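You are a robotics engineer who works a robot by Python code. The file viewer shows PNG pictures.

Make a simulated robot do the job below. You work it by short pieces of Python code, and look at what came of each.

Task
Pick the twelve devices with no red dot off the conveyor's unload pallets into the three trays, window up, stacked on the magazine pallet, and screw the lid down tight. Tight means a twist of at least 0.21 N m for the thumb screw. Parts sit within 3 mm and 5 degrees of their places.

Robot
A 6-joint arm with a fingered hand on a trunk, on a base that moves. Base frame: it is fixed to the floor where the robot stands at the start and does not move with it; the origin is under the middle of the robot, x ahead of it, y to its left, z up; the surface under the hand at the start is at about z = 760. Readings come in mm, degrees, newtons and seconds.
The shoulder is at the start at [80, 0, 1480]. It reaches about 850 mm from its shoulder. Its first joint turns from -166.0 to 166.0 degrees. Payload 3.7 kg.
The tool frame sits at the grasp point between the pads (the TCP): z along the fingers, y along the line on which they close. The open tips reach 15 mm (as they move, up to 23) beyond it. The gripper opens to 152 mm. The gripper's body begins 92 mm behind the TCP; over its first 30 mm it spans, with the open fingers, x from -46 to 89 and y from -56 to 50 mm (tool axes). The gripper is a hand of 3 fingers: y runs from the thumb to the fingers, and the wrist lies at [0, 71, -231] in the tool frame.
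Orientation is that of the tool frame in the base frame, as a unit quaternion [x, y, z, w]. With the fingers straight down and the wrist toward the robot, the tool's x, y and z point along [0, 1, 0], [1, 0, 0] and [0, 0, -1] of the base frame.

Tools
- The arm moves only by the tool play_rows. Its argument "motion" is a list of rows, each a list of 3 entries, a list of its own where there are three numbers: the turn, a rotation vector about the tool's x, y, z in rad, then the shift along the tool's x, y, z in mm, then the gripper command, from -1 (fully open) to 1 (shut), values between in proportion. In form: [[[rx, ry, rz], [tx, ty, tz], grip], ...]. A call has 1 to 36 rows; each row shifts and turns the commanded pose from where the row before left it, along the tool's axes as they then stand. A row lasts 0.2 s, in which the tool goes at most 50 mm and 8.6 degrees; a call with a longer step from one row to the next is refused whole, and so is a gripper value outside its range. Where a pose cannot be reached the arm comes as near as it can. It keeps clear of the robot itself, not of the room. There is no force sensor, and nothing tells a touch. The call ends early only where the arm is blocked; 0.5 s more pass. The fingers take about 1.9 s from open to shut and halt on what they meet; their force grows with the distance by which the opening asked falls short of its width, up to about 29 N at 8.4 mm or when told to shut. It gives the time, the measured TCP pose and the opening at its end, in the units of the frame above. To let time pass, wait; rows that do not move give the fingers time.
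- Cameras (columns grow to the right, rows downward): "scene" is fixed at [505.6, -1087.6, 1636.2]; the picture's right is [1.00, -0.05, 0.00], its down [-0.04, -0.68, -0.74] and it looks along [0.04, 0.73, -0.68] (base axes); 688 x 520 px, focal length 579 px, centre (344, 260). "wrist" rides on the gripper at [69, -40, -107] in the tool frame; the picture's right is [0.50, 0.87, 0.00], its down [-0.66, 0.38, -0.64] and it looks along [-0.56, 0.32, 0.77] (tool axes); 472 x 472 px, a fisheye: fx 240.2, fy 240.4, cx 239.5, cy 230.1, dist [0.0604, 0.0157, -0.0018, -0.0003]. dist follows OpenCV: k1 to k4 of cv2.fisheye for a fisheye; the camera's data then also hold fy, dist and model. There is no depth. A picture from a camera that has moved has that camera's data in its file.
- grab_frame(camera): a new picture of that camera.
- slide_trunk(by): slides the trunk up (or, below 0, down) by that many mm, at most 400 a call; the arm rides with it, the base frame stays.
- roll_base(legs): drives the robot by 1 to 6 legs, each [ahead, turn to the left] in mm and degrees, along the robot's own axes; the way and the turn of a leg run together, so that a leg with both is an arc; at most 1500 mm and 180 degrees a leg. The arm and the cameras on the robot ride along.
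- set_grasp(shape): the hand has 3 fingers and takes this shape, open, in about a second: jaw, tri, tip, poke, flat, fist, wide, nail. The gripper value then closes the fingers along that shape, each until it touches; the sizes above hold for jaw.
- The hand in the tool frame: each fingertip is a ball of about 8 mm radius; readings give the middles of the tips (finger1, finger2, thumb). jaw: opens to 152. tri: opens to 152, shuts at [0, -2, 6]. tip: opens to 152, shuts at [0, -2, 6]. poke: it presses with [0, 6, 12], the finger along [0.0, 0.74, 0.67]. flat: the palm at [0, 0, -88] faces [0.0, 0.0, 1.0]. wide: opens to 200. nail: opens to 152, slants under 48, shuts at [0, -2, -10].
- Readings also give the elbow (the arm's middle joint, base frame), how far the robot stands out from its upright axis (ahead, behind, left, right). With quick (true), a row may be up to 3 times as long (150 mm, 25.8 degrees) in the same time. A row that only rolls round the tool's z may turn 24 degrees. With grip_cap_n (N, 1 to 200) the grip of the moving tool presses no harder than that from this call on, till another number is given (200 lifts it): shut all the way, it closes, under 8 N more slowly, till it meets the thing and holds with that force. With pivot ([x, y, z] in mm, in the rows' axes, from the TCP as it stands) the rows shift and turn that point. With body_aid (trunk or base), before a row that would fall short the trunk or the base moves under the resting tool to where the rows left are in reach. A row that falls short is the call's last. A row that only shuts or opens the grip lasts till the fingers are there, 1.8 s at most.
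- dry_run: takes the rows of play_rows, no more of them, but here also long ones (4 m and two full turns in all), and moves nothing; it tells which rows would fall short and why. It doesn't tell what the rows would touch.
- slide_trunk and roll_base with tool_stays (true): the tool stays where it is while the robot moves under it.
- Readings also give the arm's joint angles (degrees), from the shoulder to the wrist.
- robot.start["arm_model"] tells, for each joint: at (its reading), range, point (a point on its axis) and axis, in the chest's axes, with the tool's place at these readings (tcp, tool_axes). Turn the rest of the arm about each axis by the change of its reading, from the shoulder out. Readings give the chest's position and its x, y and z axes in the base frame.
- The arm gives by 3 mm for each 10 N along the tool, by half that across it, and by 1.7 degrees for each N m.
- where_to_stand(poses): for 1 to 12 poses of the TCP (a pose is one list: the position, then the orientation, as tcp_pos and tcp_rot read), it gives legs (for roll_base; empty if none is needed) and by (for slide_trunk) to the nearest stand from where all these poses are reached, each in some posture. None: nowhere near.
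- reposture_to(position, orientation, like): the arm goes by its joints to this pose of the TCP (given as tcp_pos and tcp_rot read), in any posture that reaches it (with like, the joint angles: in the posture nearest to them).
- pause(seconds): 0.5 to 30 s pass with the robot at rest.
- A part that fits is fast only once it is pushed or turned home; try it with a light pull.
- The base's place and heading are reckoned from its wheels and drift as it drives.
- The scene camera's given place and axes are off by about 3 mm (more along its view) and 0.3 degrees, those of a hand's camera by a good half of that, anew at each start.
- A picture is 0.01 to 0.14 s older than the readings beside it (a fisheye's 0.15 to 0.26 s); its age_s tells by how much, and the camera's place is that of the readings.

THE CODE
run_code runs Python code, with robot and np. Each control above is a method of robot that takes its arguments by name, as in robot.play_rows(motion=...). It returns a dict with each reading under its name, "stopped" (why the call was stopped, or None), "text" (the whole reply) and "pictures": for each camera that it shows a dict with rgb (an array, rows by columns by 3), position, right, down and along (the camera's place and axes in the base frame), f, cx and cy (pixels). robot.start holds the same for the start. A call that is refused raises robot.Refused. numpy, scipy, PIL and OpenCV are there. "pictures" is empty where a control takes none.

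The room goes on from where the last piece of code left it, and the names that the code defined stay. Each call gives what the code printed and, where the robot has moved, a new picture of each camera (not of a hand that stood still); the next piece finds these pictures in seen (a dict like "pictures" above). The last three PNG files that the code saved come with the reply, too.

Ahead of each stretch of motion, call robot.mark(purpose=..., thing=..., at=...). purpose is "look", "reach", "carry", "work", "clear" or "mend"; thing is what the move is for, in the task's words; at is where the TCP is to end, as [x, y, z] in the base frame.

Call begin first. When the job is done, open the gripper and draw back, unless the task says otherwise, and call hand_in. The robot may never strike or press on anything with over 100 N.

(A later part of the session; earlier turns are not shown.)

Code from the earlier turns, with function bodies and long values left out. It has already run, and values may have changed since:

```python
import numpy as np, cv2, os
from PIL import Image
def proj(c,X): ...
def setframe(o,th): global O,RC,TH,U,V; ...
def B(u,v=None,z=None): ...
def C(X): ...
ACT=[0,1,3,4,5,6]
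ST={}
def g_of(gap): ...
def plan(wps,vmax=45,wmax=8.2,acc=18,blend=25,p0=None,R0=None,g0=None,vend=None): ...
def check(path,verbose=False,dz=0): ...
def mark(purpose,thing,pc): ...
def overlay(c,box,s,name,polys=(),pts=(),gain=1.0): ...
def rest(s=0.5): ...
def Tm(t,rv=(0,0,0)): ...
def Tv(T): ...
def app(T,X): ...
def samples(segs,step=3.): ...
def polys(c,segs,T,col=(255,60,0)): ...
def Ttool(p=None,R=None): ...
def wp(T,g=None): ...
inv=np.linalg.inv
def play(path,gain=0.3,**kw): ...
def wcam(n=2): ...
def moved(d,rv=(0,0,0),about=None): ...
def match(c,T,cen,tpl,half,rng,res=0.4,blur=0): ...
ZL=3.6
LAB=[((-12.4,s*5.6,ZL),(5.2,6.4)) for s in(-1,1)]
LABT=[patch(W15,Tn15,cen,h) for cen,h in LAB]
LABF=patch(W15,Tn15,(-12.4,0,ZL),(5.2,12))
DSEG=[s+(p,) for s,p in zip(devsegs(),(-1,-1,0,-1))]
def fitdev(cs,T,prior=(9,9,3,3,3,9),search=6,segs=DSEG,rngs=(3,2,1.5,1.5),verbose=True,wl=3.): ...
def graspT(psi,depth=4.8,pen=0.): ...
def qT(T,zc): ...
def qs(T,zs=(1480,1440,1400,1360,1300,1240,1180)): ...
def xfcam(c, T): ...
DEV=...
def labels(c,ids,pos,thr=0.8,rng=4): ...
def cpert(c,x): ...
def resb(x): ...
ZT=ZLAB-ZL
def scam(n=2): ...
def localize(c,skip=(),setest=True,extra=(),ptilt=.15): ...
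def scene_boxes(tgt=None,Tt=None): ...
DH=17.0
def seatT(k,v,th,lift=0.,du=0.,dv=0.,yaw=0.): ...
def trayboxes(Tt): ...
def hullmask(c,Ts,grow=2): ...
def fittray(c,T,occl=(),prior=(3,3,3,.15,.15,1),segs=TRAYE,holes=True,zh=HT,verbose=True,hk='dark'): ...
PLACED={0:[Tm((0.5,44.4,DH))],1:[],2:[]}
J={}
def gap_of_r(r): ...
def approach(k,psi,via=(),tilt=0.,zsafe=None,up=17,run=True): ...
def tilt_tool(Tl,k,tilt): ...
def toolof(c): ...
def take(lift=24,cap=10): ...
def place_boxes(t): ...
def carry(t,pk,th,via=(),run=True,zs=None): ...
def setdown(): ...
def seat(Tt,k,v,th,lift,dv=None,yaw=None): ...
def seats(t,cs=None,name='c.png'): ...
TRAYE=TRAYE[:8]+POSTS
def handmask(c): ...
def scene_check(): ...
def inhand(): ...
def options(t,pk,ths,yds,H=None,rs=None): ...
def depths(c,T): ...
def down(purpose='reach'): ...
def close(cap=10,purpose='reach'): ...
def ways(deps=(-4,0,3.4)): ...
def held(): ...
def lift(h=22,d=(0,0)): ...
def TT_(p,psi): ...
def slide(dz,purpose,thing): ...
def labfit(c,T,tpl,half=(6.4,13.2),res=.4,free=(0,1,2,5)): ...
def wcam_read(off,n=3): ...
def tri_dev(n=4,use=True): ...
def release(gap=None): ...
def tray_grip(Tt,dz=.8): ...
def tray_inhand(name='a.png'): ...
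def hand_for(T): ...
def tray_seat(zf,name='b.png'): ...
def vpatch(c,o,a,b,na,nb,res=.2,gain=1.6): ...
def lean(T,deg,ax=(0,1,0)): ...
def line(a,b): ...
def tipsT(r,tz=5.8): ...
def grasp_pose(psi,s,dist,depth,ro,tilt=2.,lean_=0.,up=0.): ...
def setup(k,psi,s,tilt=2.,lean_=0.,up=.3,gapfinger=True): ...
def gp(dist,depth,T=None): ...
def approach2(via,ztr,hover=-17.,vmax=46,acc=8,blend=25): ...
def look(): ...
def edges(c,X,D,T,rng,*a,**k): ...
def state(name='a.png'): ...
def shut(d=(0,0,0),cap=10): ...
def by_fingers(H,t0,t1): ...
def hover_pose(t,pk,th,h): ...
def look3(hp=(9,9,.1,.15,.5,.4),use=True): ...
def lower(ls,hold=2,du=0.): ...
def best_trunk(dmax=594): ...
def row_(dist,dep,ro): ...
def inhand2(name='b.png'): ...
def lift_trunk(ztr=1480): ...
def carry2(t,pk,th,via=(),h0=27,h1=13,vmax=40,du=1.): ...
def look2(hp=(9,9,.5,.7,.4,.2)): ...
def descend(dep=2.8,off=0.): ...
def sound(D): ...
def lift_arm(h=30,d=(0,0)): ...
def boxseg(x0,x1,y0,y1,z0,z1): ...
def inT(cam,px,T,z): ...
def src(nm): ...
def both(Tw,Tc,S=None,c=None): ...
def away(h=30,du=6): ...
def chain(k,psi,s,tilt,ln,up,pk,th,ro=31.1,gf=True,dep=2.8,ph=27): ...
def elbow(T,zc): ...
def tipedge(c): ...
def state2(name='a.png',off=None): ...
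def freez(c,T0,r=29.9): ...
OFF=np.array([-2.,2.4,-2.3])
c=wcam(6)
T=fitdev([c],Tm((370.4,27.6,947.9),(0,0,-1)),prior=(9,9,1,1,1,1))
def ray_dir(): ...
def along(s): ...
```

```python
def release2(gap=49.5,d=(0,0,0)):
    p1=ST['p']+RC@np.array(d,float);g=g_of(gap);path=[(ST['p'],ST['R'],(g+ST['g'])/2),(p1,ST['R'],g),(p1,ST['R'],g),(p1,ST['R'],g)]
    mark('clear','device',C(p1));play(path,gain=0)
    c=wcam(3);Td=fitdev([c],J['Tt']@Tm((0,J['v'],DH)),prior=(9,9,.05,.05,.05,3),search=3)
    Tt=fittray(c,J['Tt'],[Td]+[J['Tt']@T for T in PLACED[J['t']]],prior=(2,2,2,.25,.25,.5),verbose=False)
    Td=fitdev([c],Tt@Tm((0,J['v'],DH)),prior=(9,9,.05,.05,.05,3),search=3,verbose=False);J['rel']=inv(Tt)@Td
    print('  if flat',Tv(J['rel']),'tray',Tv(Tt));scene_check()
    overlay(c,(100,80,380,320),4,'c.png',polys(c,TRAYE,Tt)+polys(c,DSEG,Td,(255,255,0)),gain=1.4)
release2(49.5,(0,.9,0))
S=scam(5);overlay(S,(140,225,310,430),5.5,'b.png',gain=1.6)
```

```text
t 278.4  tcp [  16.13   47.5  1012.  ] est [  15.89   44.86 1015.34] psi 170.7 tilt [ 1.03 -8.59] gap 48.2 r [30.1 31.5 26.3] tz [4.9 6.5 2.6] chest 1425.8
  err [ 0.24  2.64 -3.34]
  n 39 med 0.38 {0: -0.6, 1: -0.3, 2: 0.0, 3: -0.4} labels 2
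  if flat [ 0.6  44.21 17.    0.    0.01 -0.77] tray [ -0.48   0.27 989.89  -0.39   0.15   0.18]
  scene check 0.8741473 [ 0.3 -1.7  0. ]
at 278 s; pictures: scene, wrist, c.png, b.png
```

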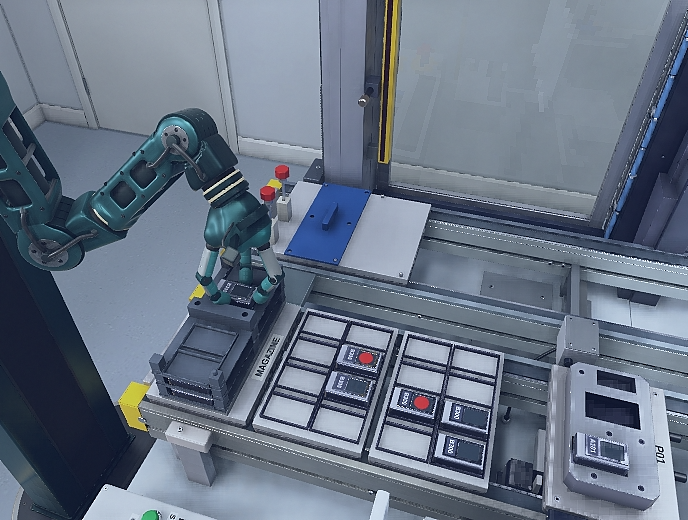

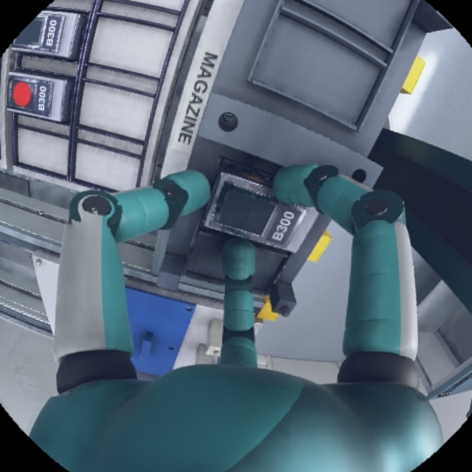

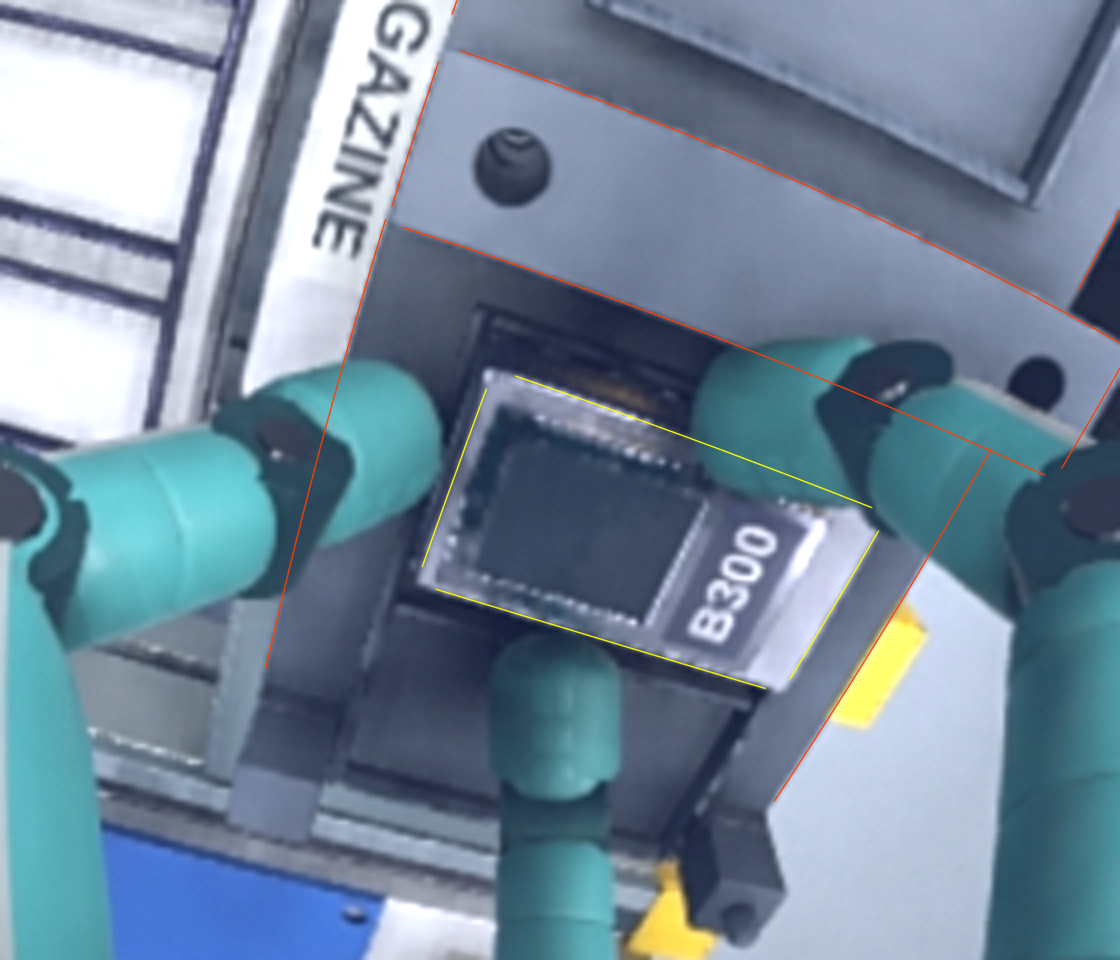

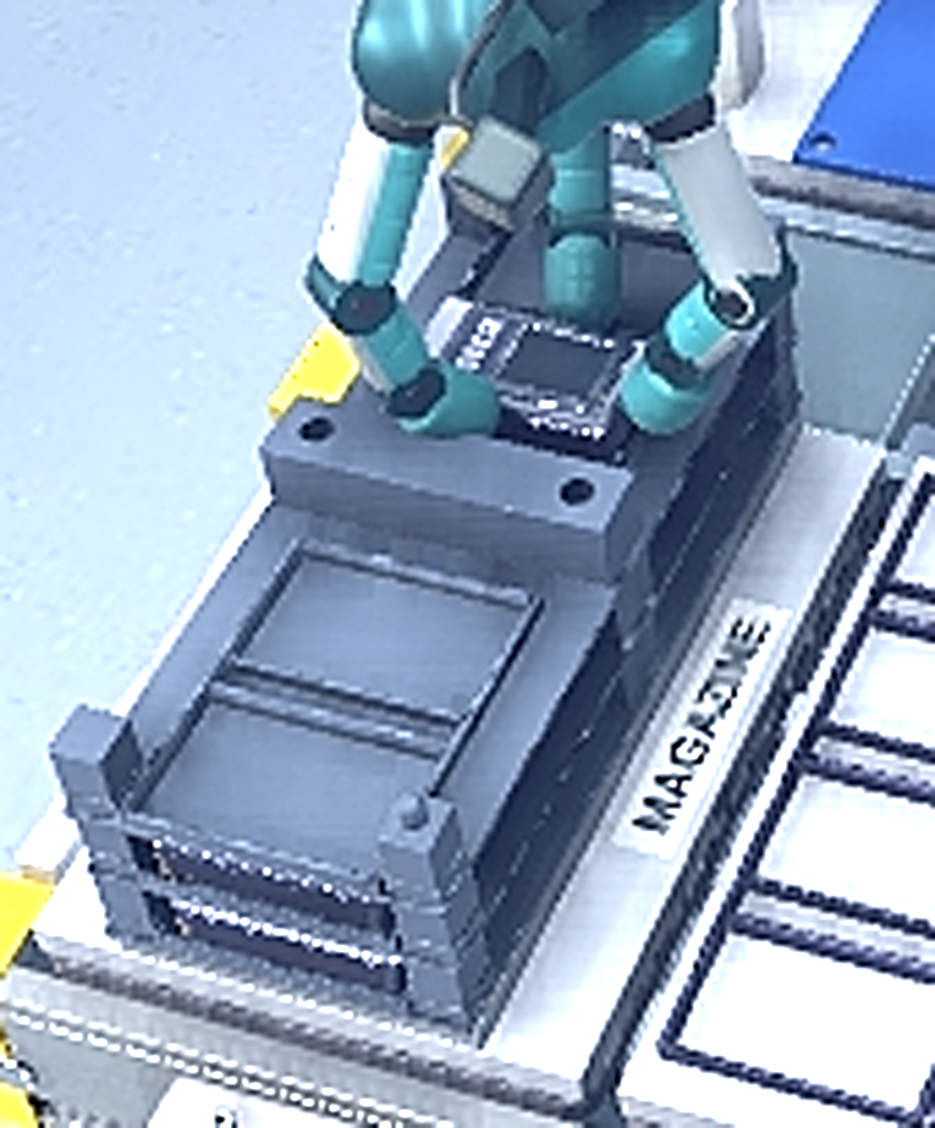

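```python
PLACED[2].append(Tm((.6,44.2,DH)))
via=away(32,8)
setup((3,1),169.3,-1,1.3,-3,-2.);J['ro']=31.1
Tk=Tm((*DEV[(3,1)],ZT));dz=1200-ST['cp'][2];pre=Tm((0,0,-dz))@gp(25.7,-17,Tk)
mid=lean(TT_((200,5,1110),168.5),-1.5)
via=via+[wp(mid,g_of(60))]
print(elbow(gp(24.4,3,Tk),1200))
approach2(via,1200)
print('elbow',C(np.array(ST['r']['elbow'])),ST['r']['joint angles'])
```

```text
(array([  41.88,   -9.85, 1136.48]), np.float64(600.0081021922609))
margins [8, 6, 5, 4, 3, 2, 2, 2, 2, 2, 2, 2, 2, 3]
t 281.7  tcp [ 384.95  -28.75 1185.5 ] est [ 385.42  -29.68 1188.62] psi 169.7 tilt [ 2.85 -1.06] gap 46.9 r [32.2 32.5 32. ] tz [5.9 5.6 5.8] chest 1425.7
  err [-0.46  0.93 -3.12]
t 284.8  tcp [386.54 -29.03 961.5 ] est [385.42 -29.68 964.72] psi 169.5 tilt [ 3.19 -1.2 ] gap 46.9 r [32.2 32.5 32. ] tz [5.9 5.6 5.8] chest 1201.8
t 285.3  tcp [385.56 -26.62 960.4 ] est [385.42 -29.68 964.72] psi 169.5 tilt [ 3.19 -1.2 ] gap 46.9 r [32.2 32.5 32. ] tz [5.9 5.6 5.8] chest 1201.9
  loc [(1, 1), (3, 0), (3, 1)] corr [ 1.15 -1.56 -2.72  0.07 -0.01  0.04] sd [0.18 0.34 0.44] res 0.19 | tool [386.53 -31.13 962.08] reading-tool [-0.98  4.51 -1.68]
  n 43 med 0.64 {0: 0.2, 1: -0.8, 2: 0.7, 3: -0.6} labels 2
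  device [373.39 -28.34 939.5   -0.     0.    -0.98] map [373.1 -27.7] tips [[-7.0, -27.6, 16.1], [1.8, 27.6, 15.7], [44.9, -8.4, 18.6]]
  neighbour [372.95 -80.94 939.5   -0.     0.     0.17] [373.09 -81.01]
elbow [  44.72   -9.99 1142.6 ] [-2.2, 74.1, 0.0, 33.2, -8.3, -64.8, -169.1]
at 285 s; pictures: scene, wrist, a.png
```

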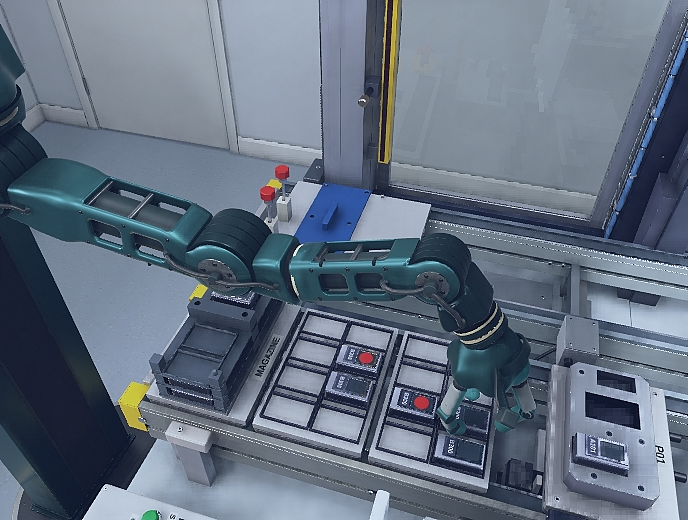

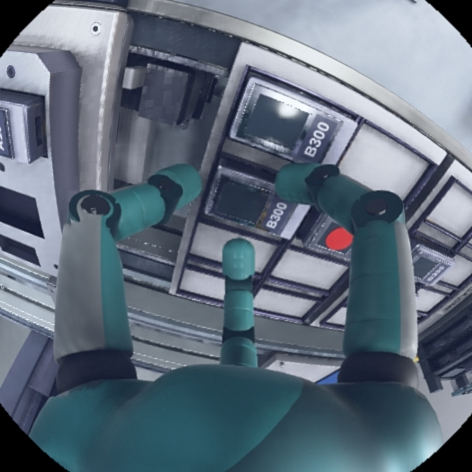

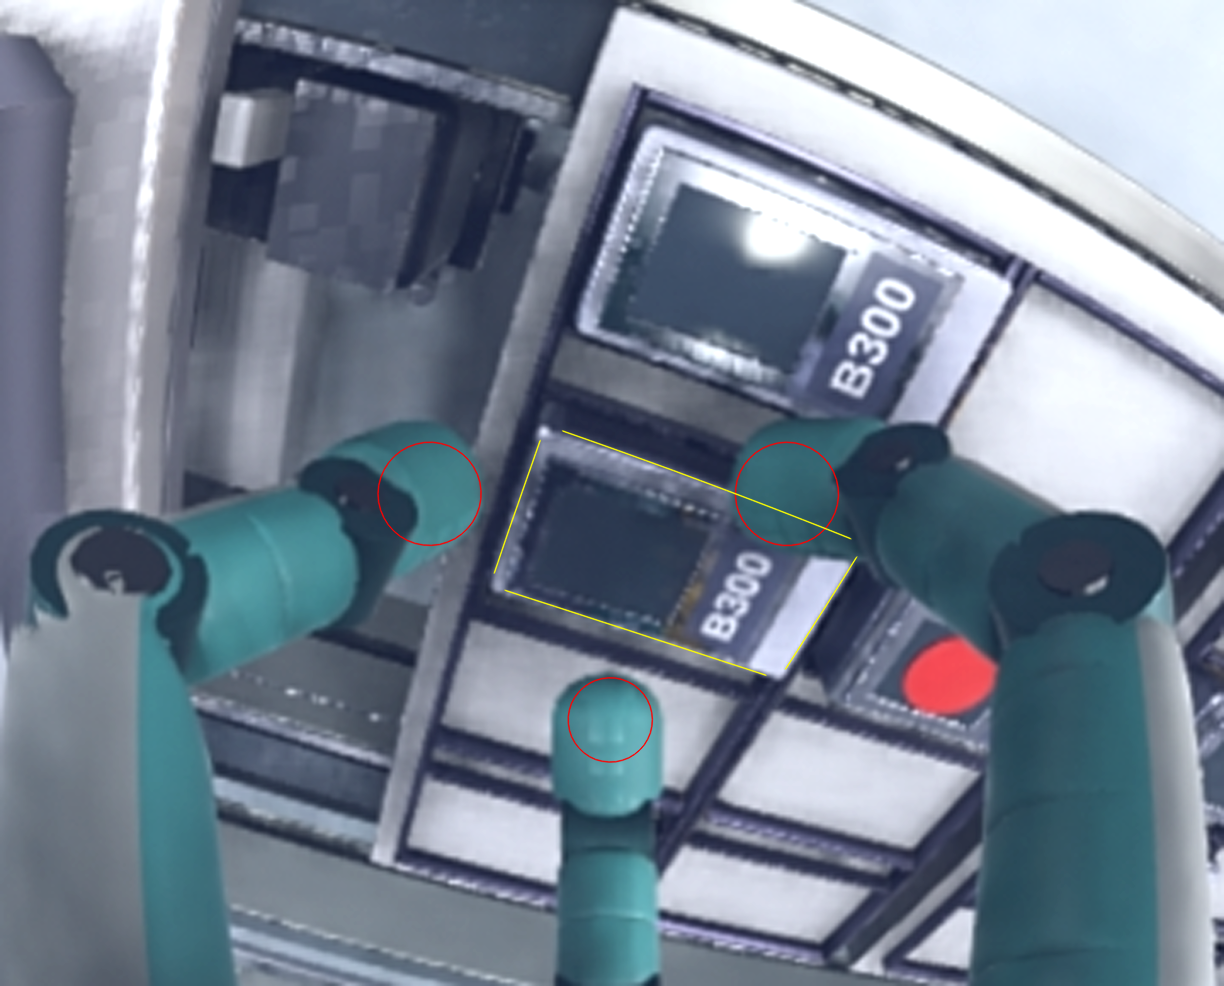

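```python
k=J['k'];J['T']=J['Td']=Tm((373.3,-28.1,ZT),(0,0,-.3))
OFF=RC.T@(ST['pm']-ST['p'])
def descend2(dep,d0,d1):
    g=g_of(gap_of_r(J['ro']))
    path=plan([wp(gp(d0,-7),g),wp(gp(d0,-1.6)),wp(gp(d1,dep))],vmax=6,acc=4,blend=1.,vend=1.5);path+=[path[-1]]*2
    print('margins',check(path));mark('reach','device',C(path[-1][0]));play(path,gain=0);return state2()
D=descend2(2.0,26.8,24.9)
freez(J['cb'],J['Td'])
```

```text
margins [3, 3, 3, 3, 3, 3, 3]
t 286.7  tcp [383.64 -25.72 943.9 ] est [385.61 -29.32 943.82] psi 169.5 tilt [ 3.11 -1.29] gap 46.8 r [31.3 32.5 32. ] tz [6.  5.6 5.8] chest 1201.9
  err [-1.98  3.6   0.08]
  labels {(1, 1): [-0.4, -1.4]}
  n 33 med 0.49 {0: -0.5, 1: -0.8, 2: -0.1, 3: -0.4} labels 2
  hand off [-1.   -0.91  1.76] device moved [-0.46  0.58  0.01  0.    0.   -0.92] 
  tips [[-8.0, -26.5, -0.5], [0.3, 27.6, -0.8], [43.6, -8.1, 2.1]]
  neighbour moved [-0.31 -1.55] yaw 0.5
  n 38 med 0.25 {0: -0.3, 1: 0.2, 2: -0.0, 3: 0.1} labels 2
  n 38 med 0.23 {0: -0.2, 1: 0.3, 2: 0.0, 3: 0.1} labels 2
    [373.98 -29.18 942.17   0.01   0.    -0.45] tips [[-8.3, -24.0, -2.6], [0.8, 27.0, -3.3], [40.3, -6.3, -0.4]]
at 287 s; pictures: scene, wrist, a.png
```

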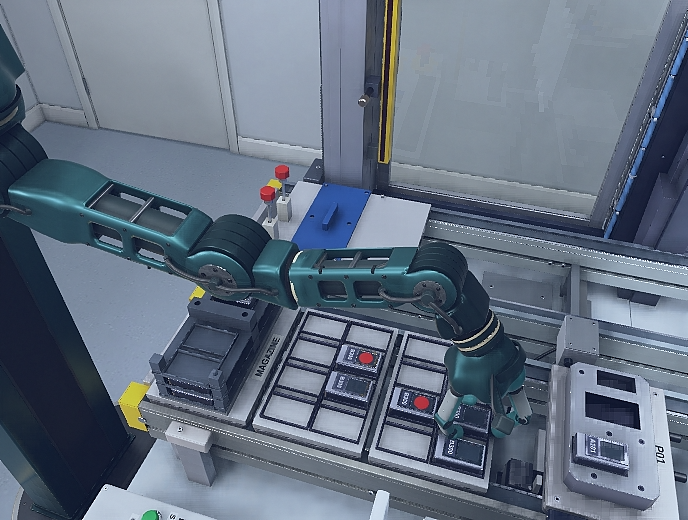

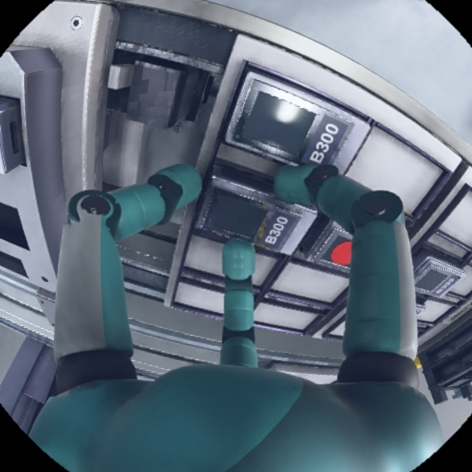

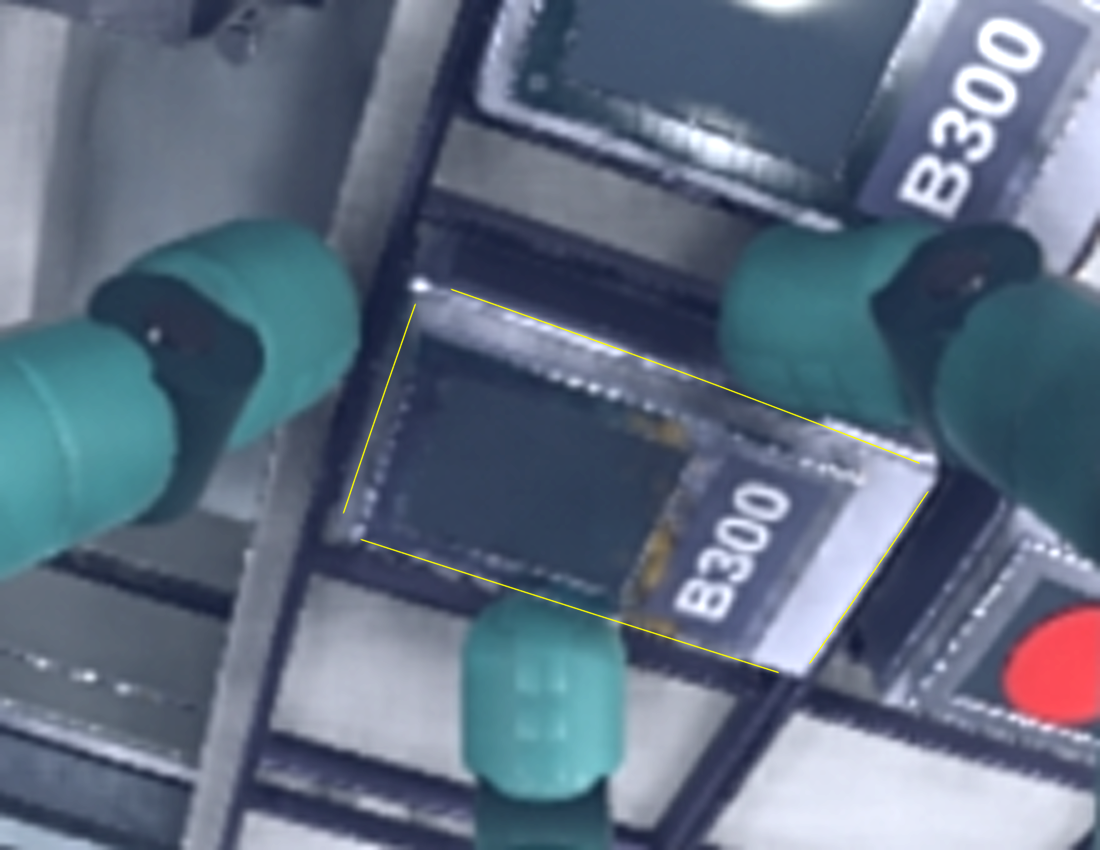

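```python
gc=g_of(34.5);T1=moved(np.array([.5,-.4,-1.3]))
path=[(B(T1[:3,3]),ST['R'],ST['g'])]+[(B(T1[:3,3]),ST['R'],gc)]*3
mark('reach','device',T1[:3,3]);play(path,gain=0,grip_cap_n=10);D=state2();freez(J['cb'],J['Td'])
print(ST['r']['joint angles'])
```

```text
t 288.2  tcp [384.08 -25.77 943.4 ] est [386.11 -29.72 942.52] psi 169.4 tilt [ 3.11 -1.29] gap 41.0 r [31.3 27.9 25.1] tz [6.  6.1 4.9] chest 1201.9
  err [-2.03  3.95  0.88]
  labels {(1, 1): [-0.4, -1.0]}
  n 31 med 0.39 {0: 0.0, 1: -1.1, 2: -0.4, 3: -0.0} labels 2
  hand off [-1.06 -0.57  2.56] device moved [-2.01  0.68  0.01  0.    0.01 -0.88] 
  tips [[-6.1, -26.5, -1.0], [4.5, 23.5, -1.6], [38.8, -6.8, 2.1]]
  neighbour moved [-0.25 -1.72] yaw 0.3
  n 31 med 0.32 {0: -0.2, 1: -0.1, 2: -0.1, 3: 0.2} labels 2
  n 31 med 0.32 {0: -0.2, 1: -0.1, 2: -0.1, 3: 0.2} labels 2
    [372.16 -28.57 941.39   0.01   0.    -0.36] tips [[-6.1, -24.6, -2.4], [3.1, 26.4, -3.0], [42.6, -7.1, -0.1]]
[-2.5, 72.3, 0.0, 33.3, -8.9, -63.2, -168.7]
at 288 s; pictures: scene, wrist, a.png
```

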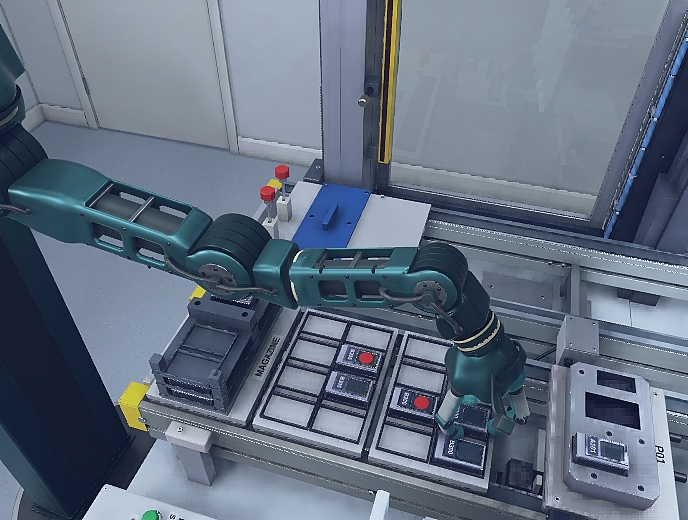

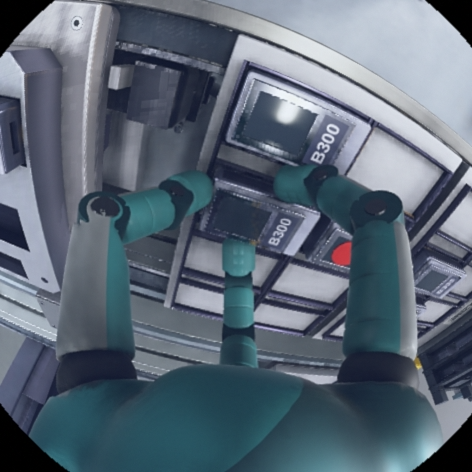

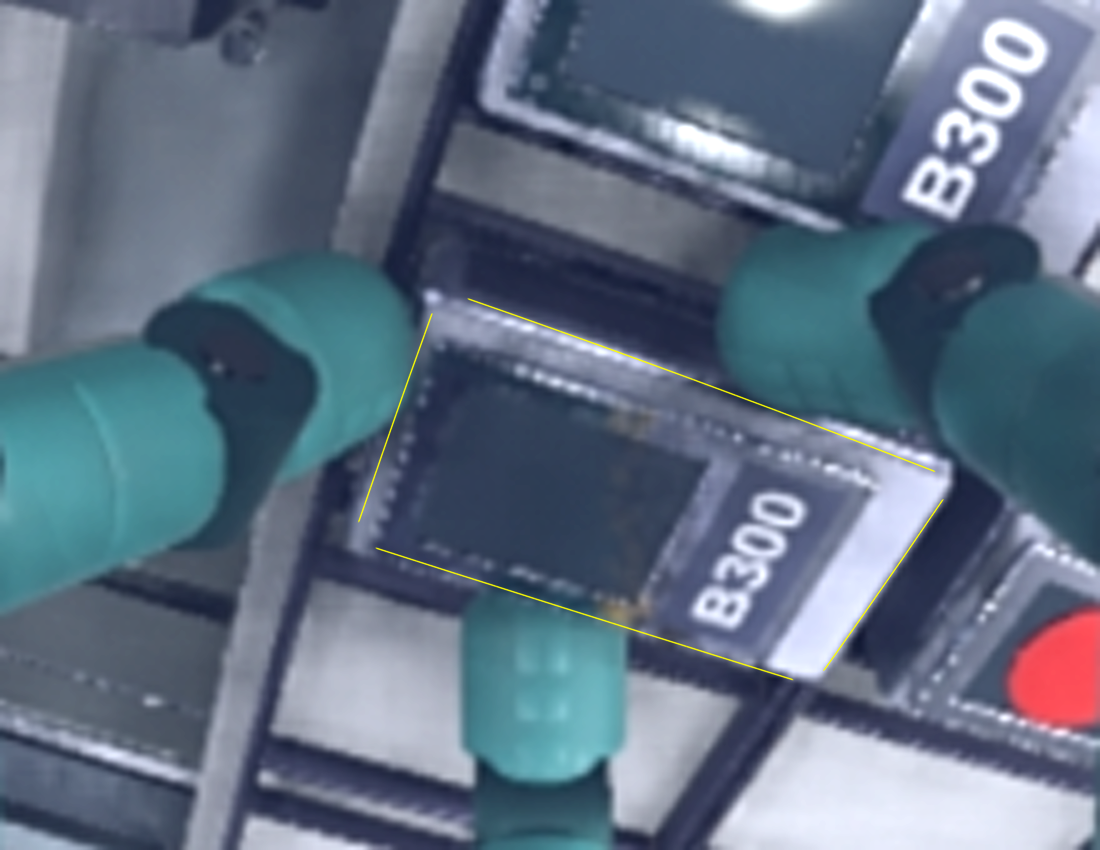

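```python
slide(8,'carry','device');rest();c_before=J['cb']
ST['p']=ST['pm']-RC@[-1.5,3.5,-2.];ST['R']=ST['Rm'].copy()
c=wcam(6);T=fitdev([c],Tm((372,-28,947.5),(0,0,-.6)),prior=(9,9,3,1,1,1));print(Tv(T));J['H']=inv(Ttool())@T;J['cb']=c
print(app(inv(J['H']),np.array(ST['r']['fingertips'])).round(1))
a=overlay(c_before,(150,130,330,290),4,None,gain=1.5);b=overlay(c,(150,130,330,290),4,None,gain=1.5);Image.fromarray(np.hstack([a,b])).save('a.png')
S=scam(4);print(match(S,Tm((*DEV[(3,0)],ZT)),(-12.4,0,ZL),LABF,(5.2,12),5,blur=0.8)[1:])
```

```text
t 289.1  tcp [385.07 -26.16 946.3 ] est [386.11 -29.72 950.32] psi 169.5 tilt [ 3.1  -1.12] gap 39.2 r [28.8 27.4 22.5] tz [6.7 6.1 5. ] chest 1209.7
t 289.6  tcp [385.27 -26.4  946.6 ] est [386.11 -29.72 950.32] psi 169.7 tilt [ 3.25 -0.95] gap 39.2 r [28.5 27.4 22.5] tz [4.8 6.1 5. ] chest 1209.7
  n 29 med 0.13 {0: -0.2, 1: -0.0, 2: 0.1, 3: 0.1} labels 2
[372.37 -28.38 944.86   0.    -3.37  -0.57]
[[ -4.2 -22.9  -1.5]
 [  5.3  24.3  -3.6]
 [ 36.7  -5.5  -2.1]]
(np.float32(0.7885063), array([ 0.1 , -1.03,  0.  ]))
at 290 s; pictures: scene, wrist, a.png
```

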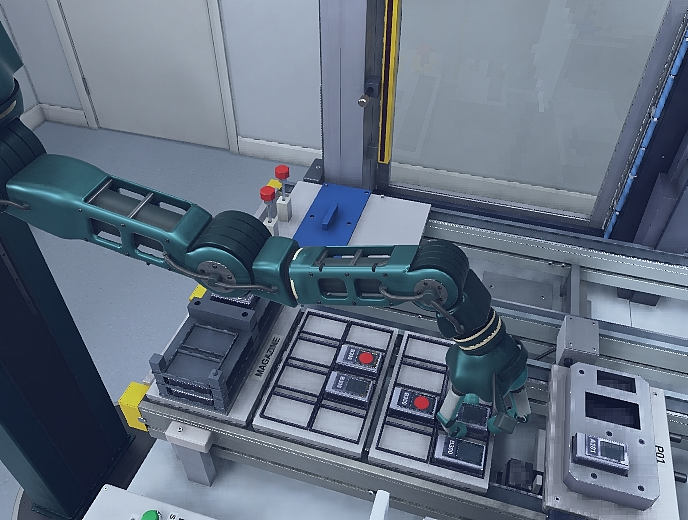

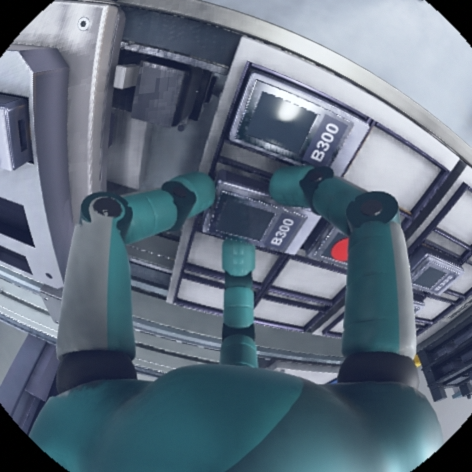

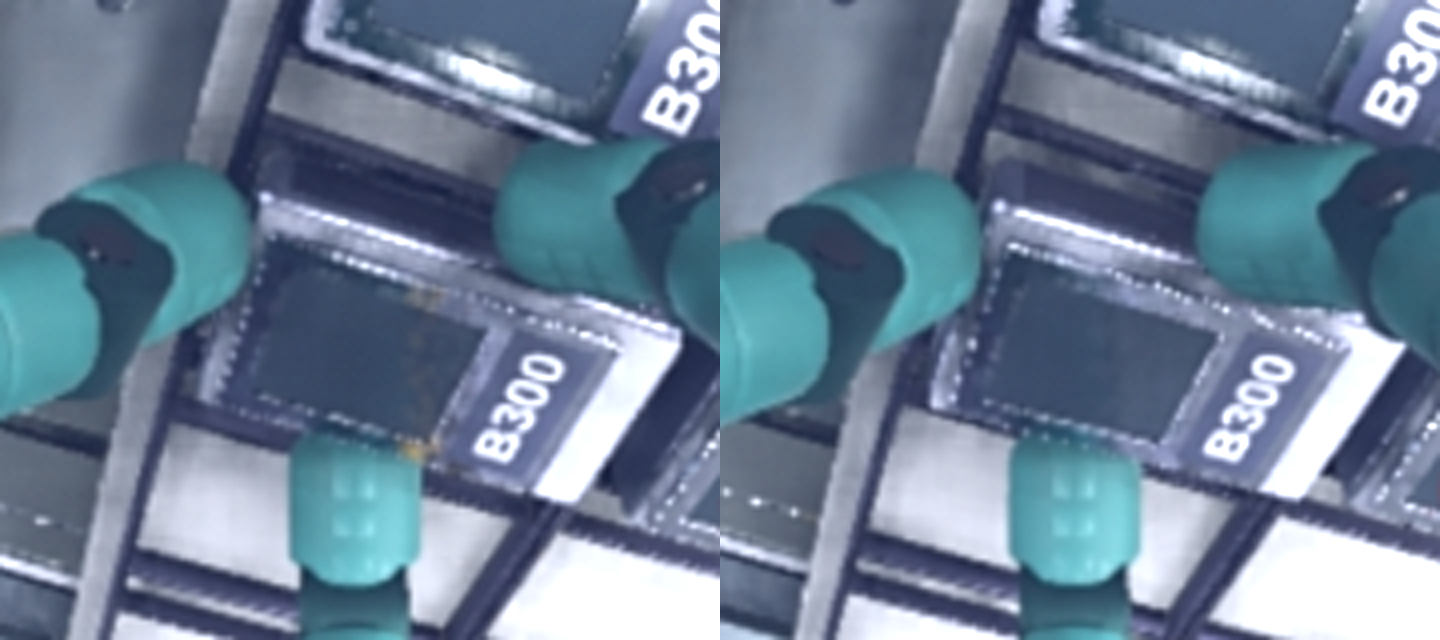

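```python
DEV[(3,0)]=np.array([373.1,-81.8]);J['nbT']=Tm((*DEV[(3,0)],ZT))
J['H']=inv(Ttool())@Tm(ray_dir()*2.2)@Ttool()@J['H']
lift_trunk(1430)
J.update(yaw=0.,dv=.4);options(2,'B',(2,3.5,5),[(0,.4)],rs=[29.5,29,25])
print([np.round(qT(hover_pose(2,'B',3,h),1430)[0][ACT]).tolist() for h in (0,27)])
```

```text
t 293.1  tcp [ 384.58  -26.55 1167.9 ] est [ 386.77  -29.9  1168.6 ] psi 169.5 tilt [ 3.01 -1.05] gap 38.0 r [27.4 27.4 20.8] tz [5.9 6.1 3.9] chest 1429.7
t 293.6  tcp [ 384.45  -26.49 1168.2 ] est [ 386.77  -29.9  1168.6 ] psi 169.4 tilt [ 3.17 -1.04] gap 37.9 r [27.4 27.4 20.8] tz [5.9 6.1 3.9] chest 1429.7
  n 24 med 0.63 {0: -0.4, 1: 0.5, 2: -0.3, 3: 0.0} labels 2
  change in hand [-2.84  1.61  0.04  0.09 -0.85 -0.26] 
  tips in device frame [[-0.1, -25.2, 0.1], [8.6, 21.1, -2.1], [38.4, -8.3, 0.8]] device tilt [ 1.46 -4.22 -0.8 ]
  th 2 yaw 0 dv 0.4 [{'nb': -1.4, 'nbcap': 0.1}, {'rim': 3.4}, {}] open [{'nb': -2.0, 'nbcap': -0.5}, {'rim': 3.6}, {}]
  th 3.5 yaw 0 dv 0.4 [{'nb': -0.5, 'nbcap': 1.2}, {'rim': 3.3}, {}] open [{'nb': -1.1, 'nbcap': 0.5}, {'rim': 3.5}, {}]
  th 5 yaw 0 dv 0.4 [{'nb': 0.5, 'nbcap': 2.3}, {'rim': 3.2}, {}] open [{'nb': -0.1, 'nbcap': 1.6}, {'rim': 3.4}, {}]
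[[-31.0, 5.0, 127.0, -27.0, -99.0, -156.0], [-31.0, 8.0, 130.0, -28.0, -105.0, -159.0]]
at 294 s; pictures: scene, wrist, b.png
```

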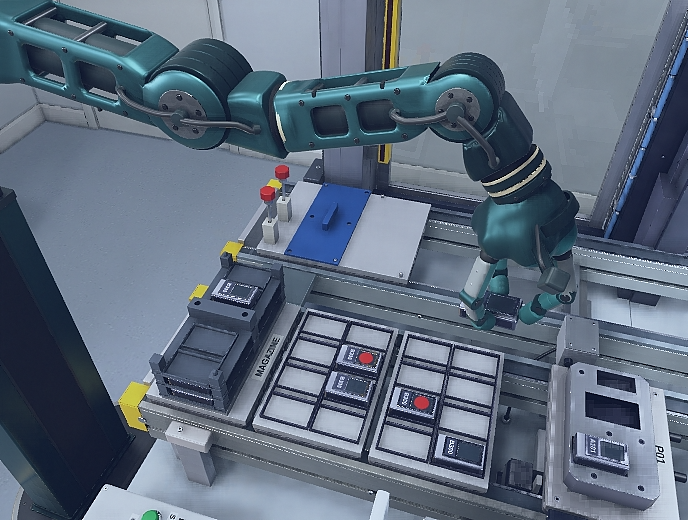

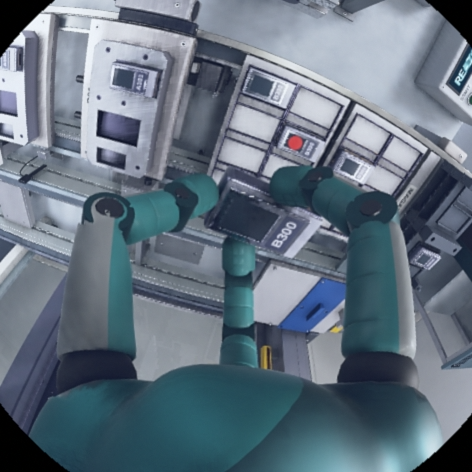

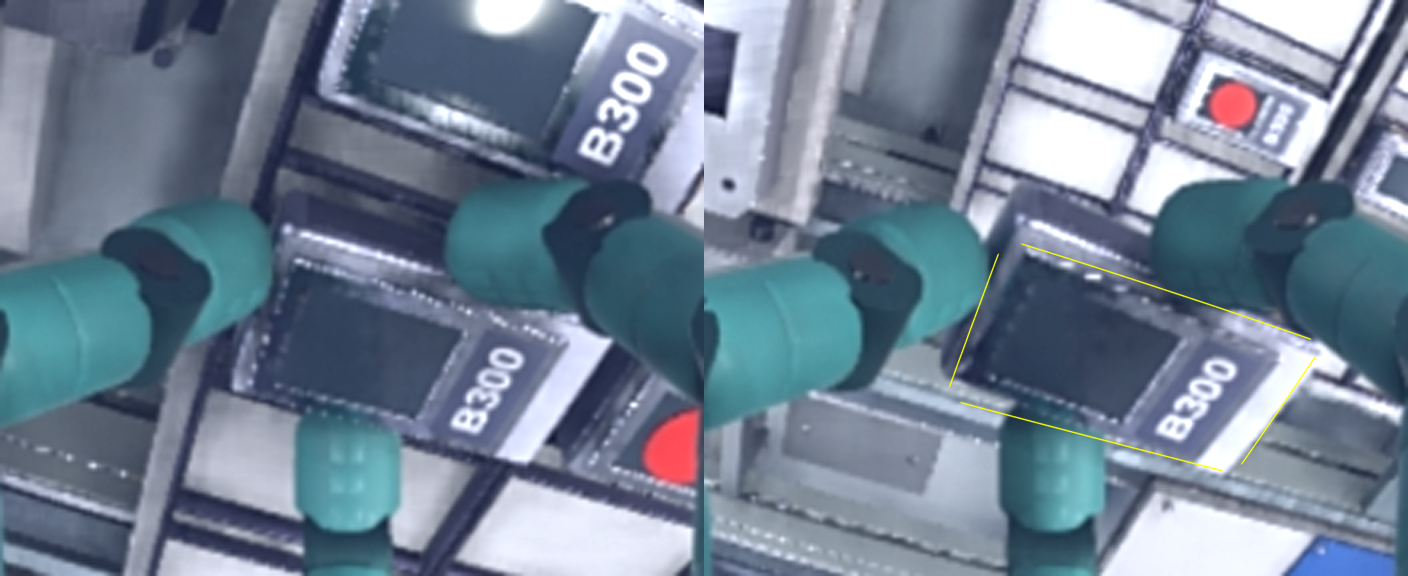

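```python
def multifit(c,T0,yaws=(-9,-6,-3,0,3,6,9),tilts=(0,),prior=(9,9,1.,3,3,3)):
    best=[]
    for y in yaws:
      for t in tilts:
        Tl=T0@Tm((-12.4,0,ZL))@Tm((0,0,0),(0,t,y))@Tm((12.4,0,-ZL))
        T=fitdev([c],Tl,prior=prior,verbose=False,search=5);T=fitdev([c],T,prior=prior,verbose=False,search=0)
        X,D_,I=samples(DSEG);pol=np.array([s[2] for s in DSEG])[I];e,n,ok,st,_=edges(c,X,D_,T,1.5,pol)
        r=((proj(c,B(app(T,X[ok])))-e[ok])*n[ok]).sum(1);sc_=match(c,T,(-12.4,0,ZL),LABF,(5.2,12),1,blur=.3)[1]
        best.append((float((np.abs(r)<.6).sum()),float(sc_),T));print(y,t,best[-1][:2],Tv(T))
    return max(best,key=lambda b:b[0]+100*b[1])[2]
c=wcam(8);T=multifit(c,Ttool()@J['H'],yaws=(-10,-6,-3,0),tilts=(0,5))
print(app(inv(T)@Ttool(),np.array(ST['r']['fingertips'])).round(1))
overlay(c,(170,150,330,290),7,'a.png',polys(c,DSEG,T,(255,255,0)),gain=1.6)
overlay(c,(170,150,330,290),7,'b.png',gain=1.9)
S=scam(8);overlay(S,(450,265,570,365),9,'c.png',polys(S,DSEG,T,(255,255,0)),gain=1.7)
```

```text
-10 0 (26.0, 0.9626049995422363) [ 369.5   -26.87 1162.79    2.71   -3.7    -7.77]
-10 5 (24.0, 0.9624682068824768) [ 369.21  -26.33 1162.02    3.47   -3.23   -7.76]
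-6 0 (25.0, 0.9624262452125549) [ 369.54  -26.96 1162.91    2.48   -3.75   -7.75]
-6 5 (24.0, 0.9630905389785767) [ 369.37  -26.63 1162.45    2.91   -3.46   -7.71]
-3 0 (25.0, 0.962383508682251) [ 369.55  -26.96 1162.91    2.46   -3.72   -7.74]
-3 5 (24.0, 0.9631761908531189) [ 369.39  -26.67 1162.5     2.84   -3.49   -7.72]
0 0 (11.0, 0.8731224536895752) [ 369.19  -25.53 1162.92    4.36   -6.53   -3.67]
0 5 (25.0, 0.9628276824951172) [ 369.34  -26.58 1162.34    2.7    -3.36   -7.61]
[[  2.4 -23.4   0.3]
 [  5.4  23.6  -2.8]
 [ 38.6  -1.9   0.9]]
at 294 s; pictures: a.png, b.png, c.png
```

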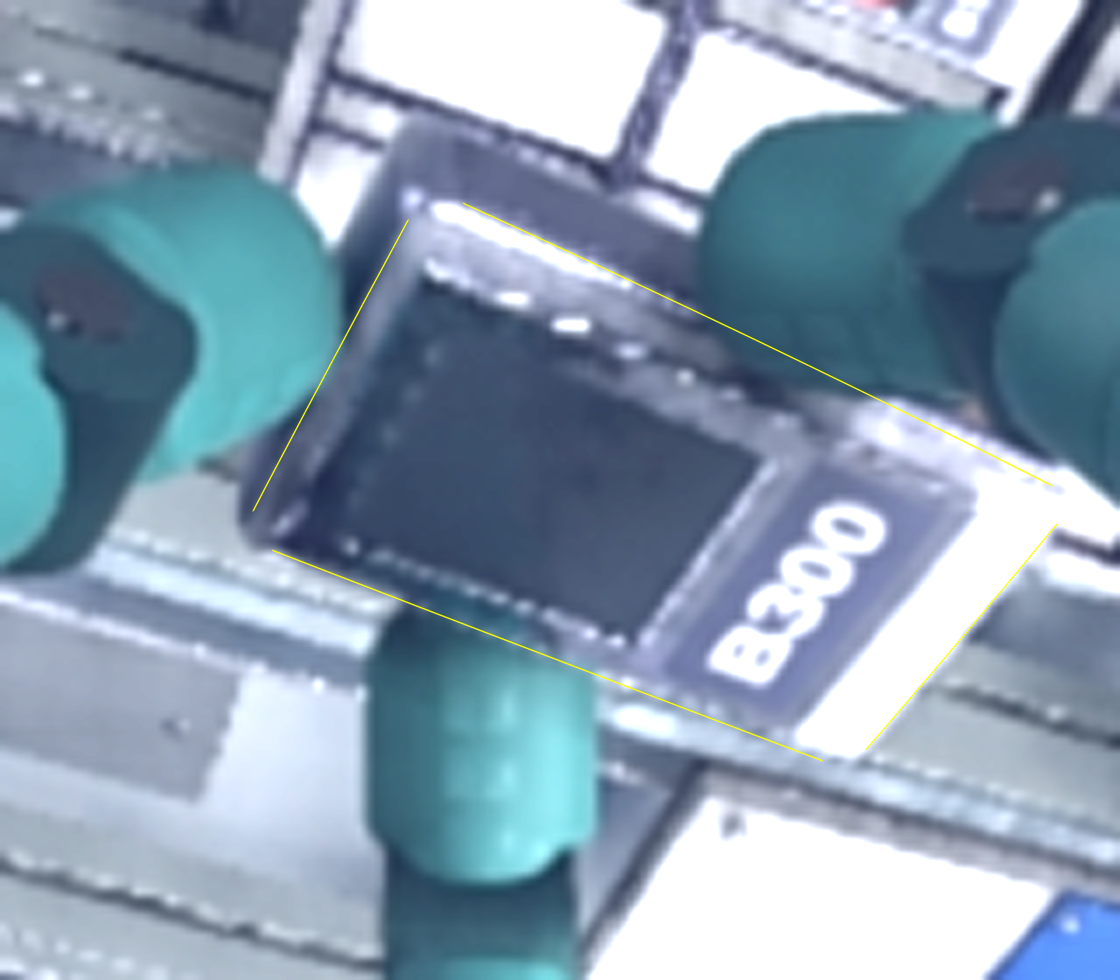

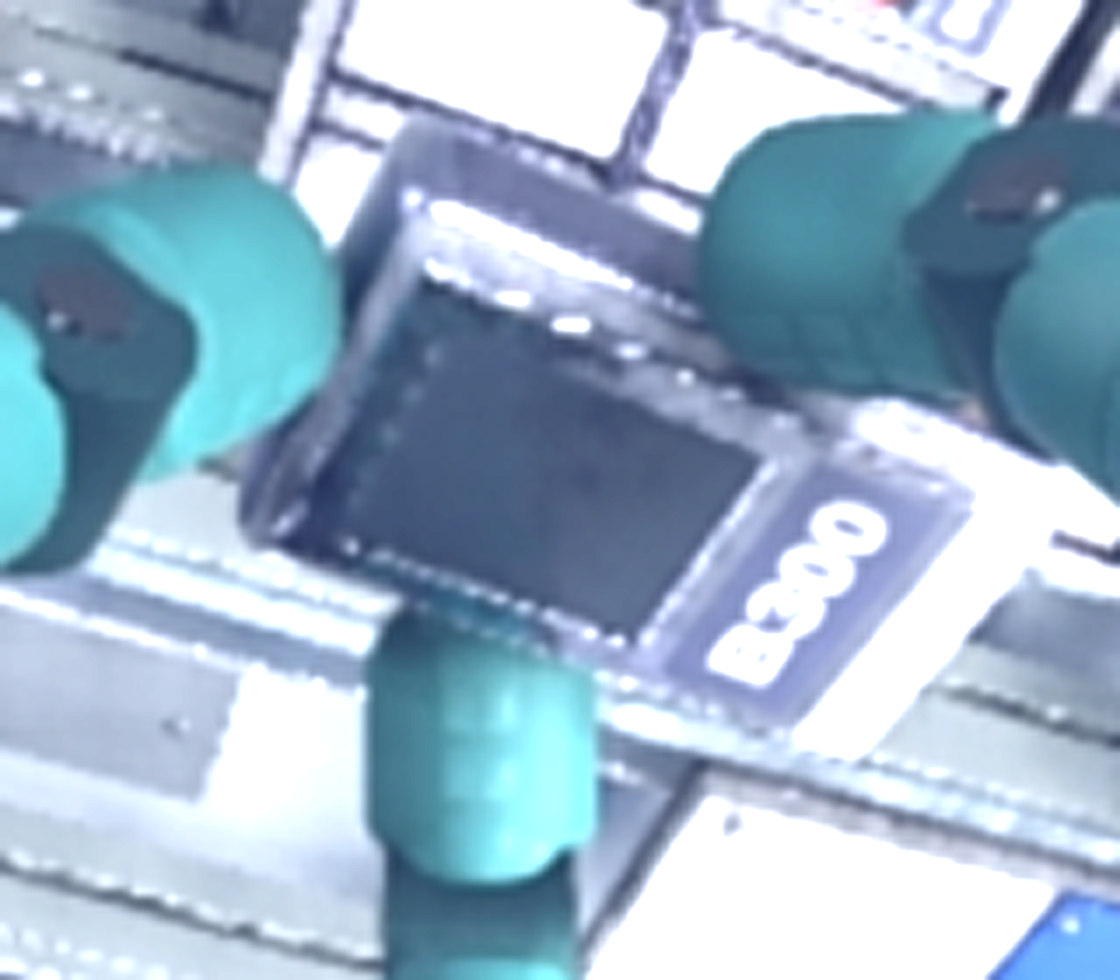

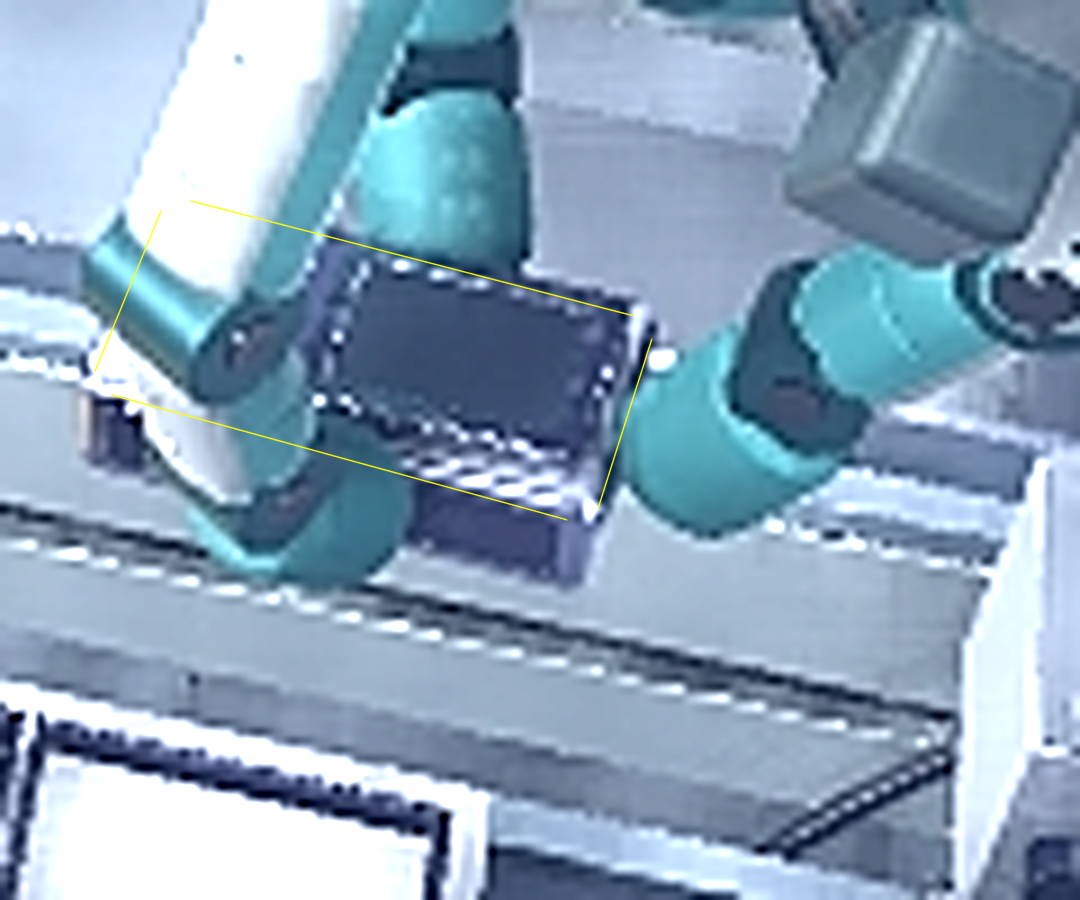

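```python
J['H']=inv(Ttool())@T
def feats(c,T):return np.array([match(c,T,cen,tp,h,3,blur=.3)[0] for (cen,h),tp in zip(LAB,LABT)])
f0=feats(c,T);c_old=c
rest(1.0)
c=wcam(8);T2=Ttool()@J['H'];f1=feats(c,T2);print(f1-f0)
T2=fitdev([c],T2,prior=(9,9,.3,1,1,2),search=0);print(Tv(inv(Ttool()@J['H'])@T2))
a=overlay(c_old,(170,150,330,290),4.5,None,gain=1.6);b=overlay(c,(170,150,330,290),4.5,None,gain=1.6);Image.fromarray(np.hstack([a,b])).save('a.png')
```

```text
t 294.6  tcp [ 384.35  -26.52 1168.4 ] est [ 386.77  -29.9  1168.6 ] psi 169.4 tilt [ 3.17 -1.04] gap 38.1 r [28.8 26.3 20.8] tz [5.5 4.5 3.9] chest 1429.7
[[0.3  0.24]
 [0.16 0.29]]
  n 30 med 0.20 {0: -0.3, 1: -0.3, 2: -0.3, 3: -0.0} labels 2
[-0.18 -0.06  0.07  0.2   0.28 -0.55]
at 295 s; pictures: scene, wrist, a.png
```

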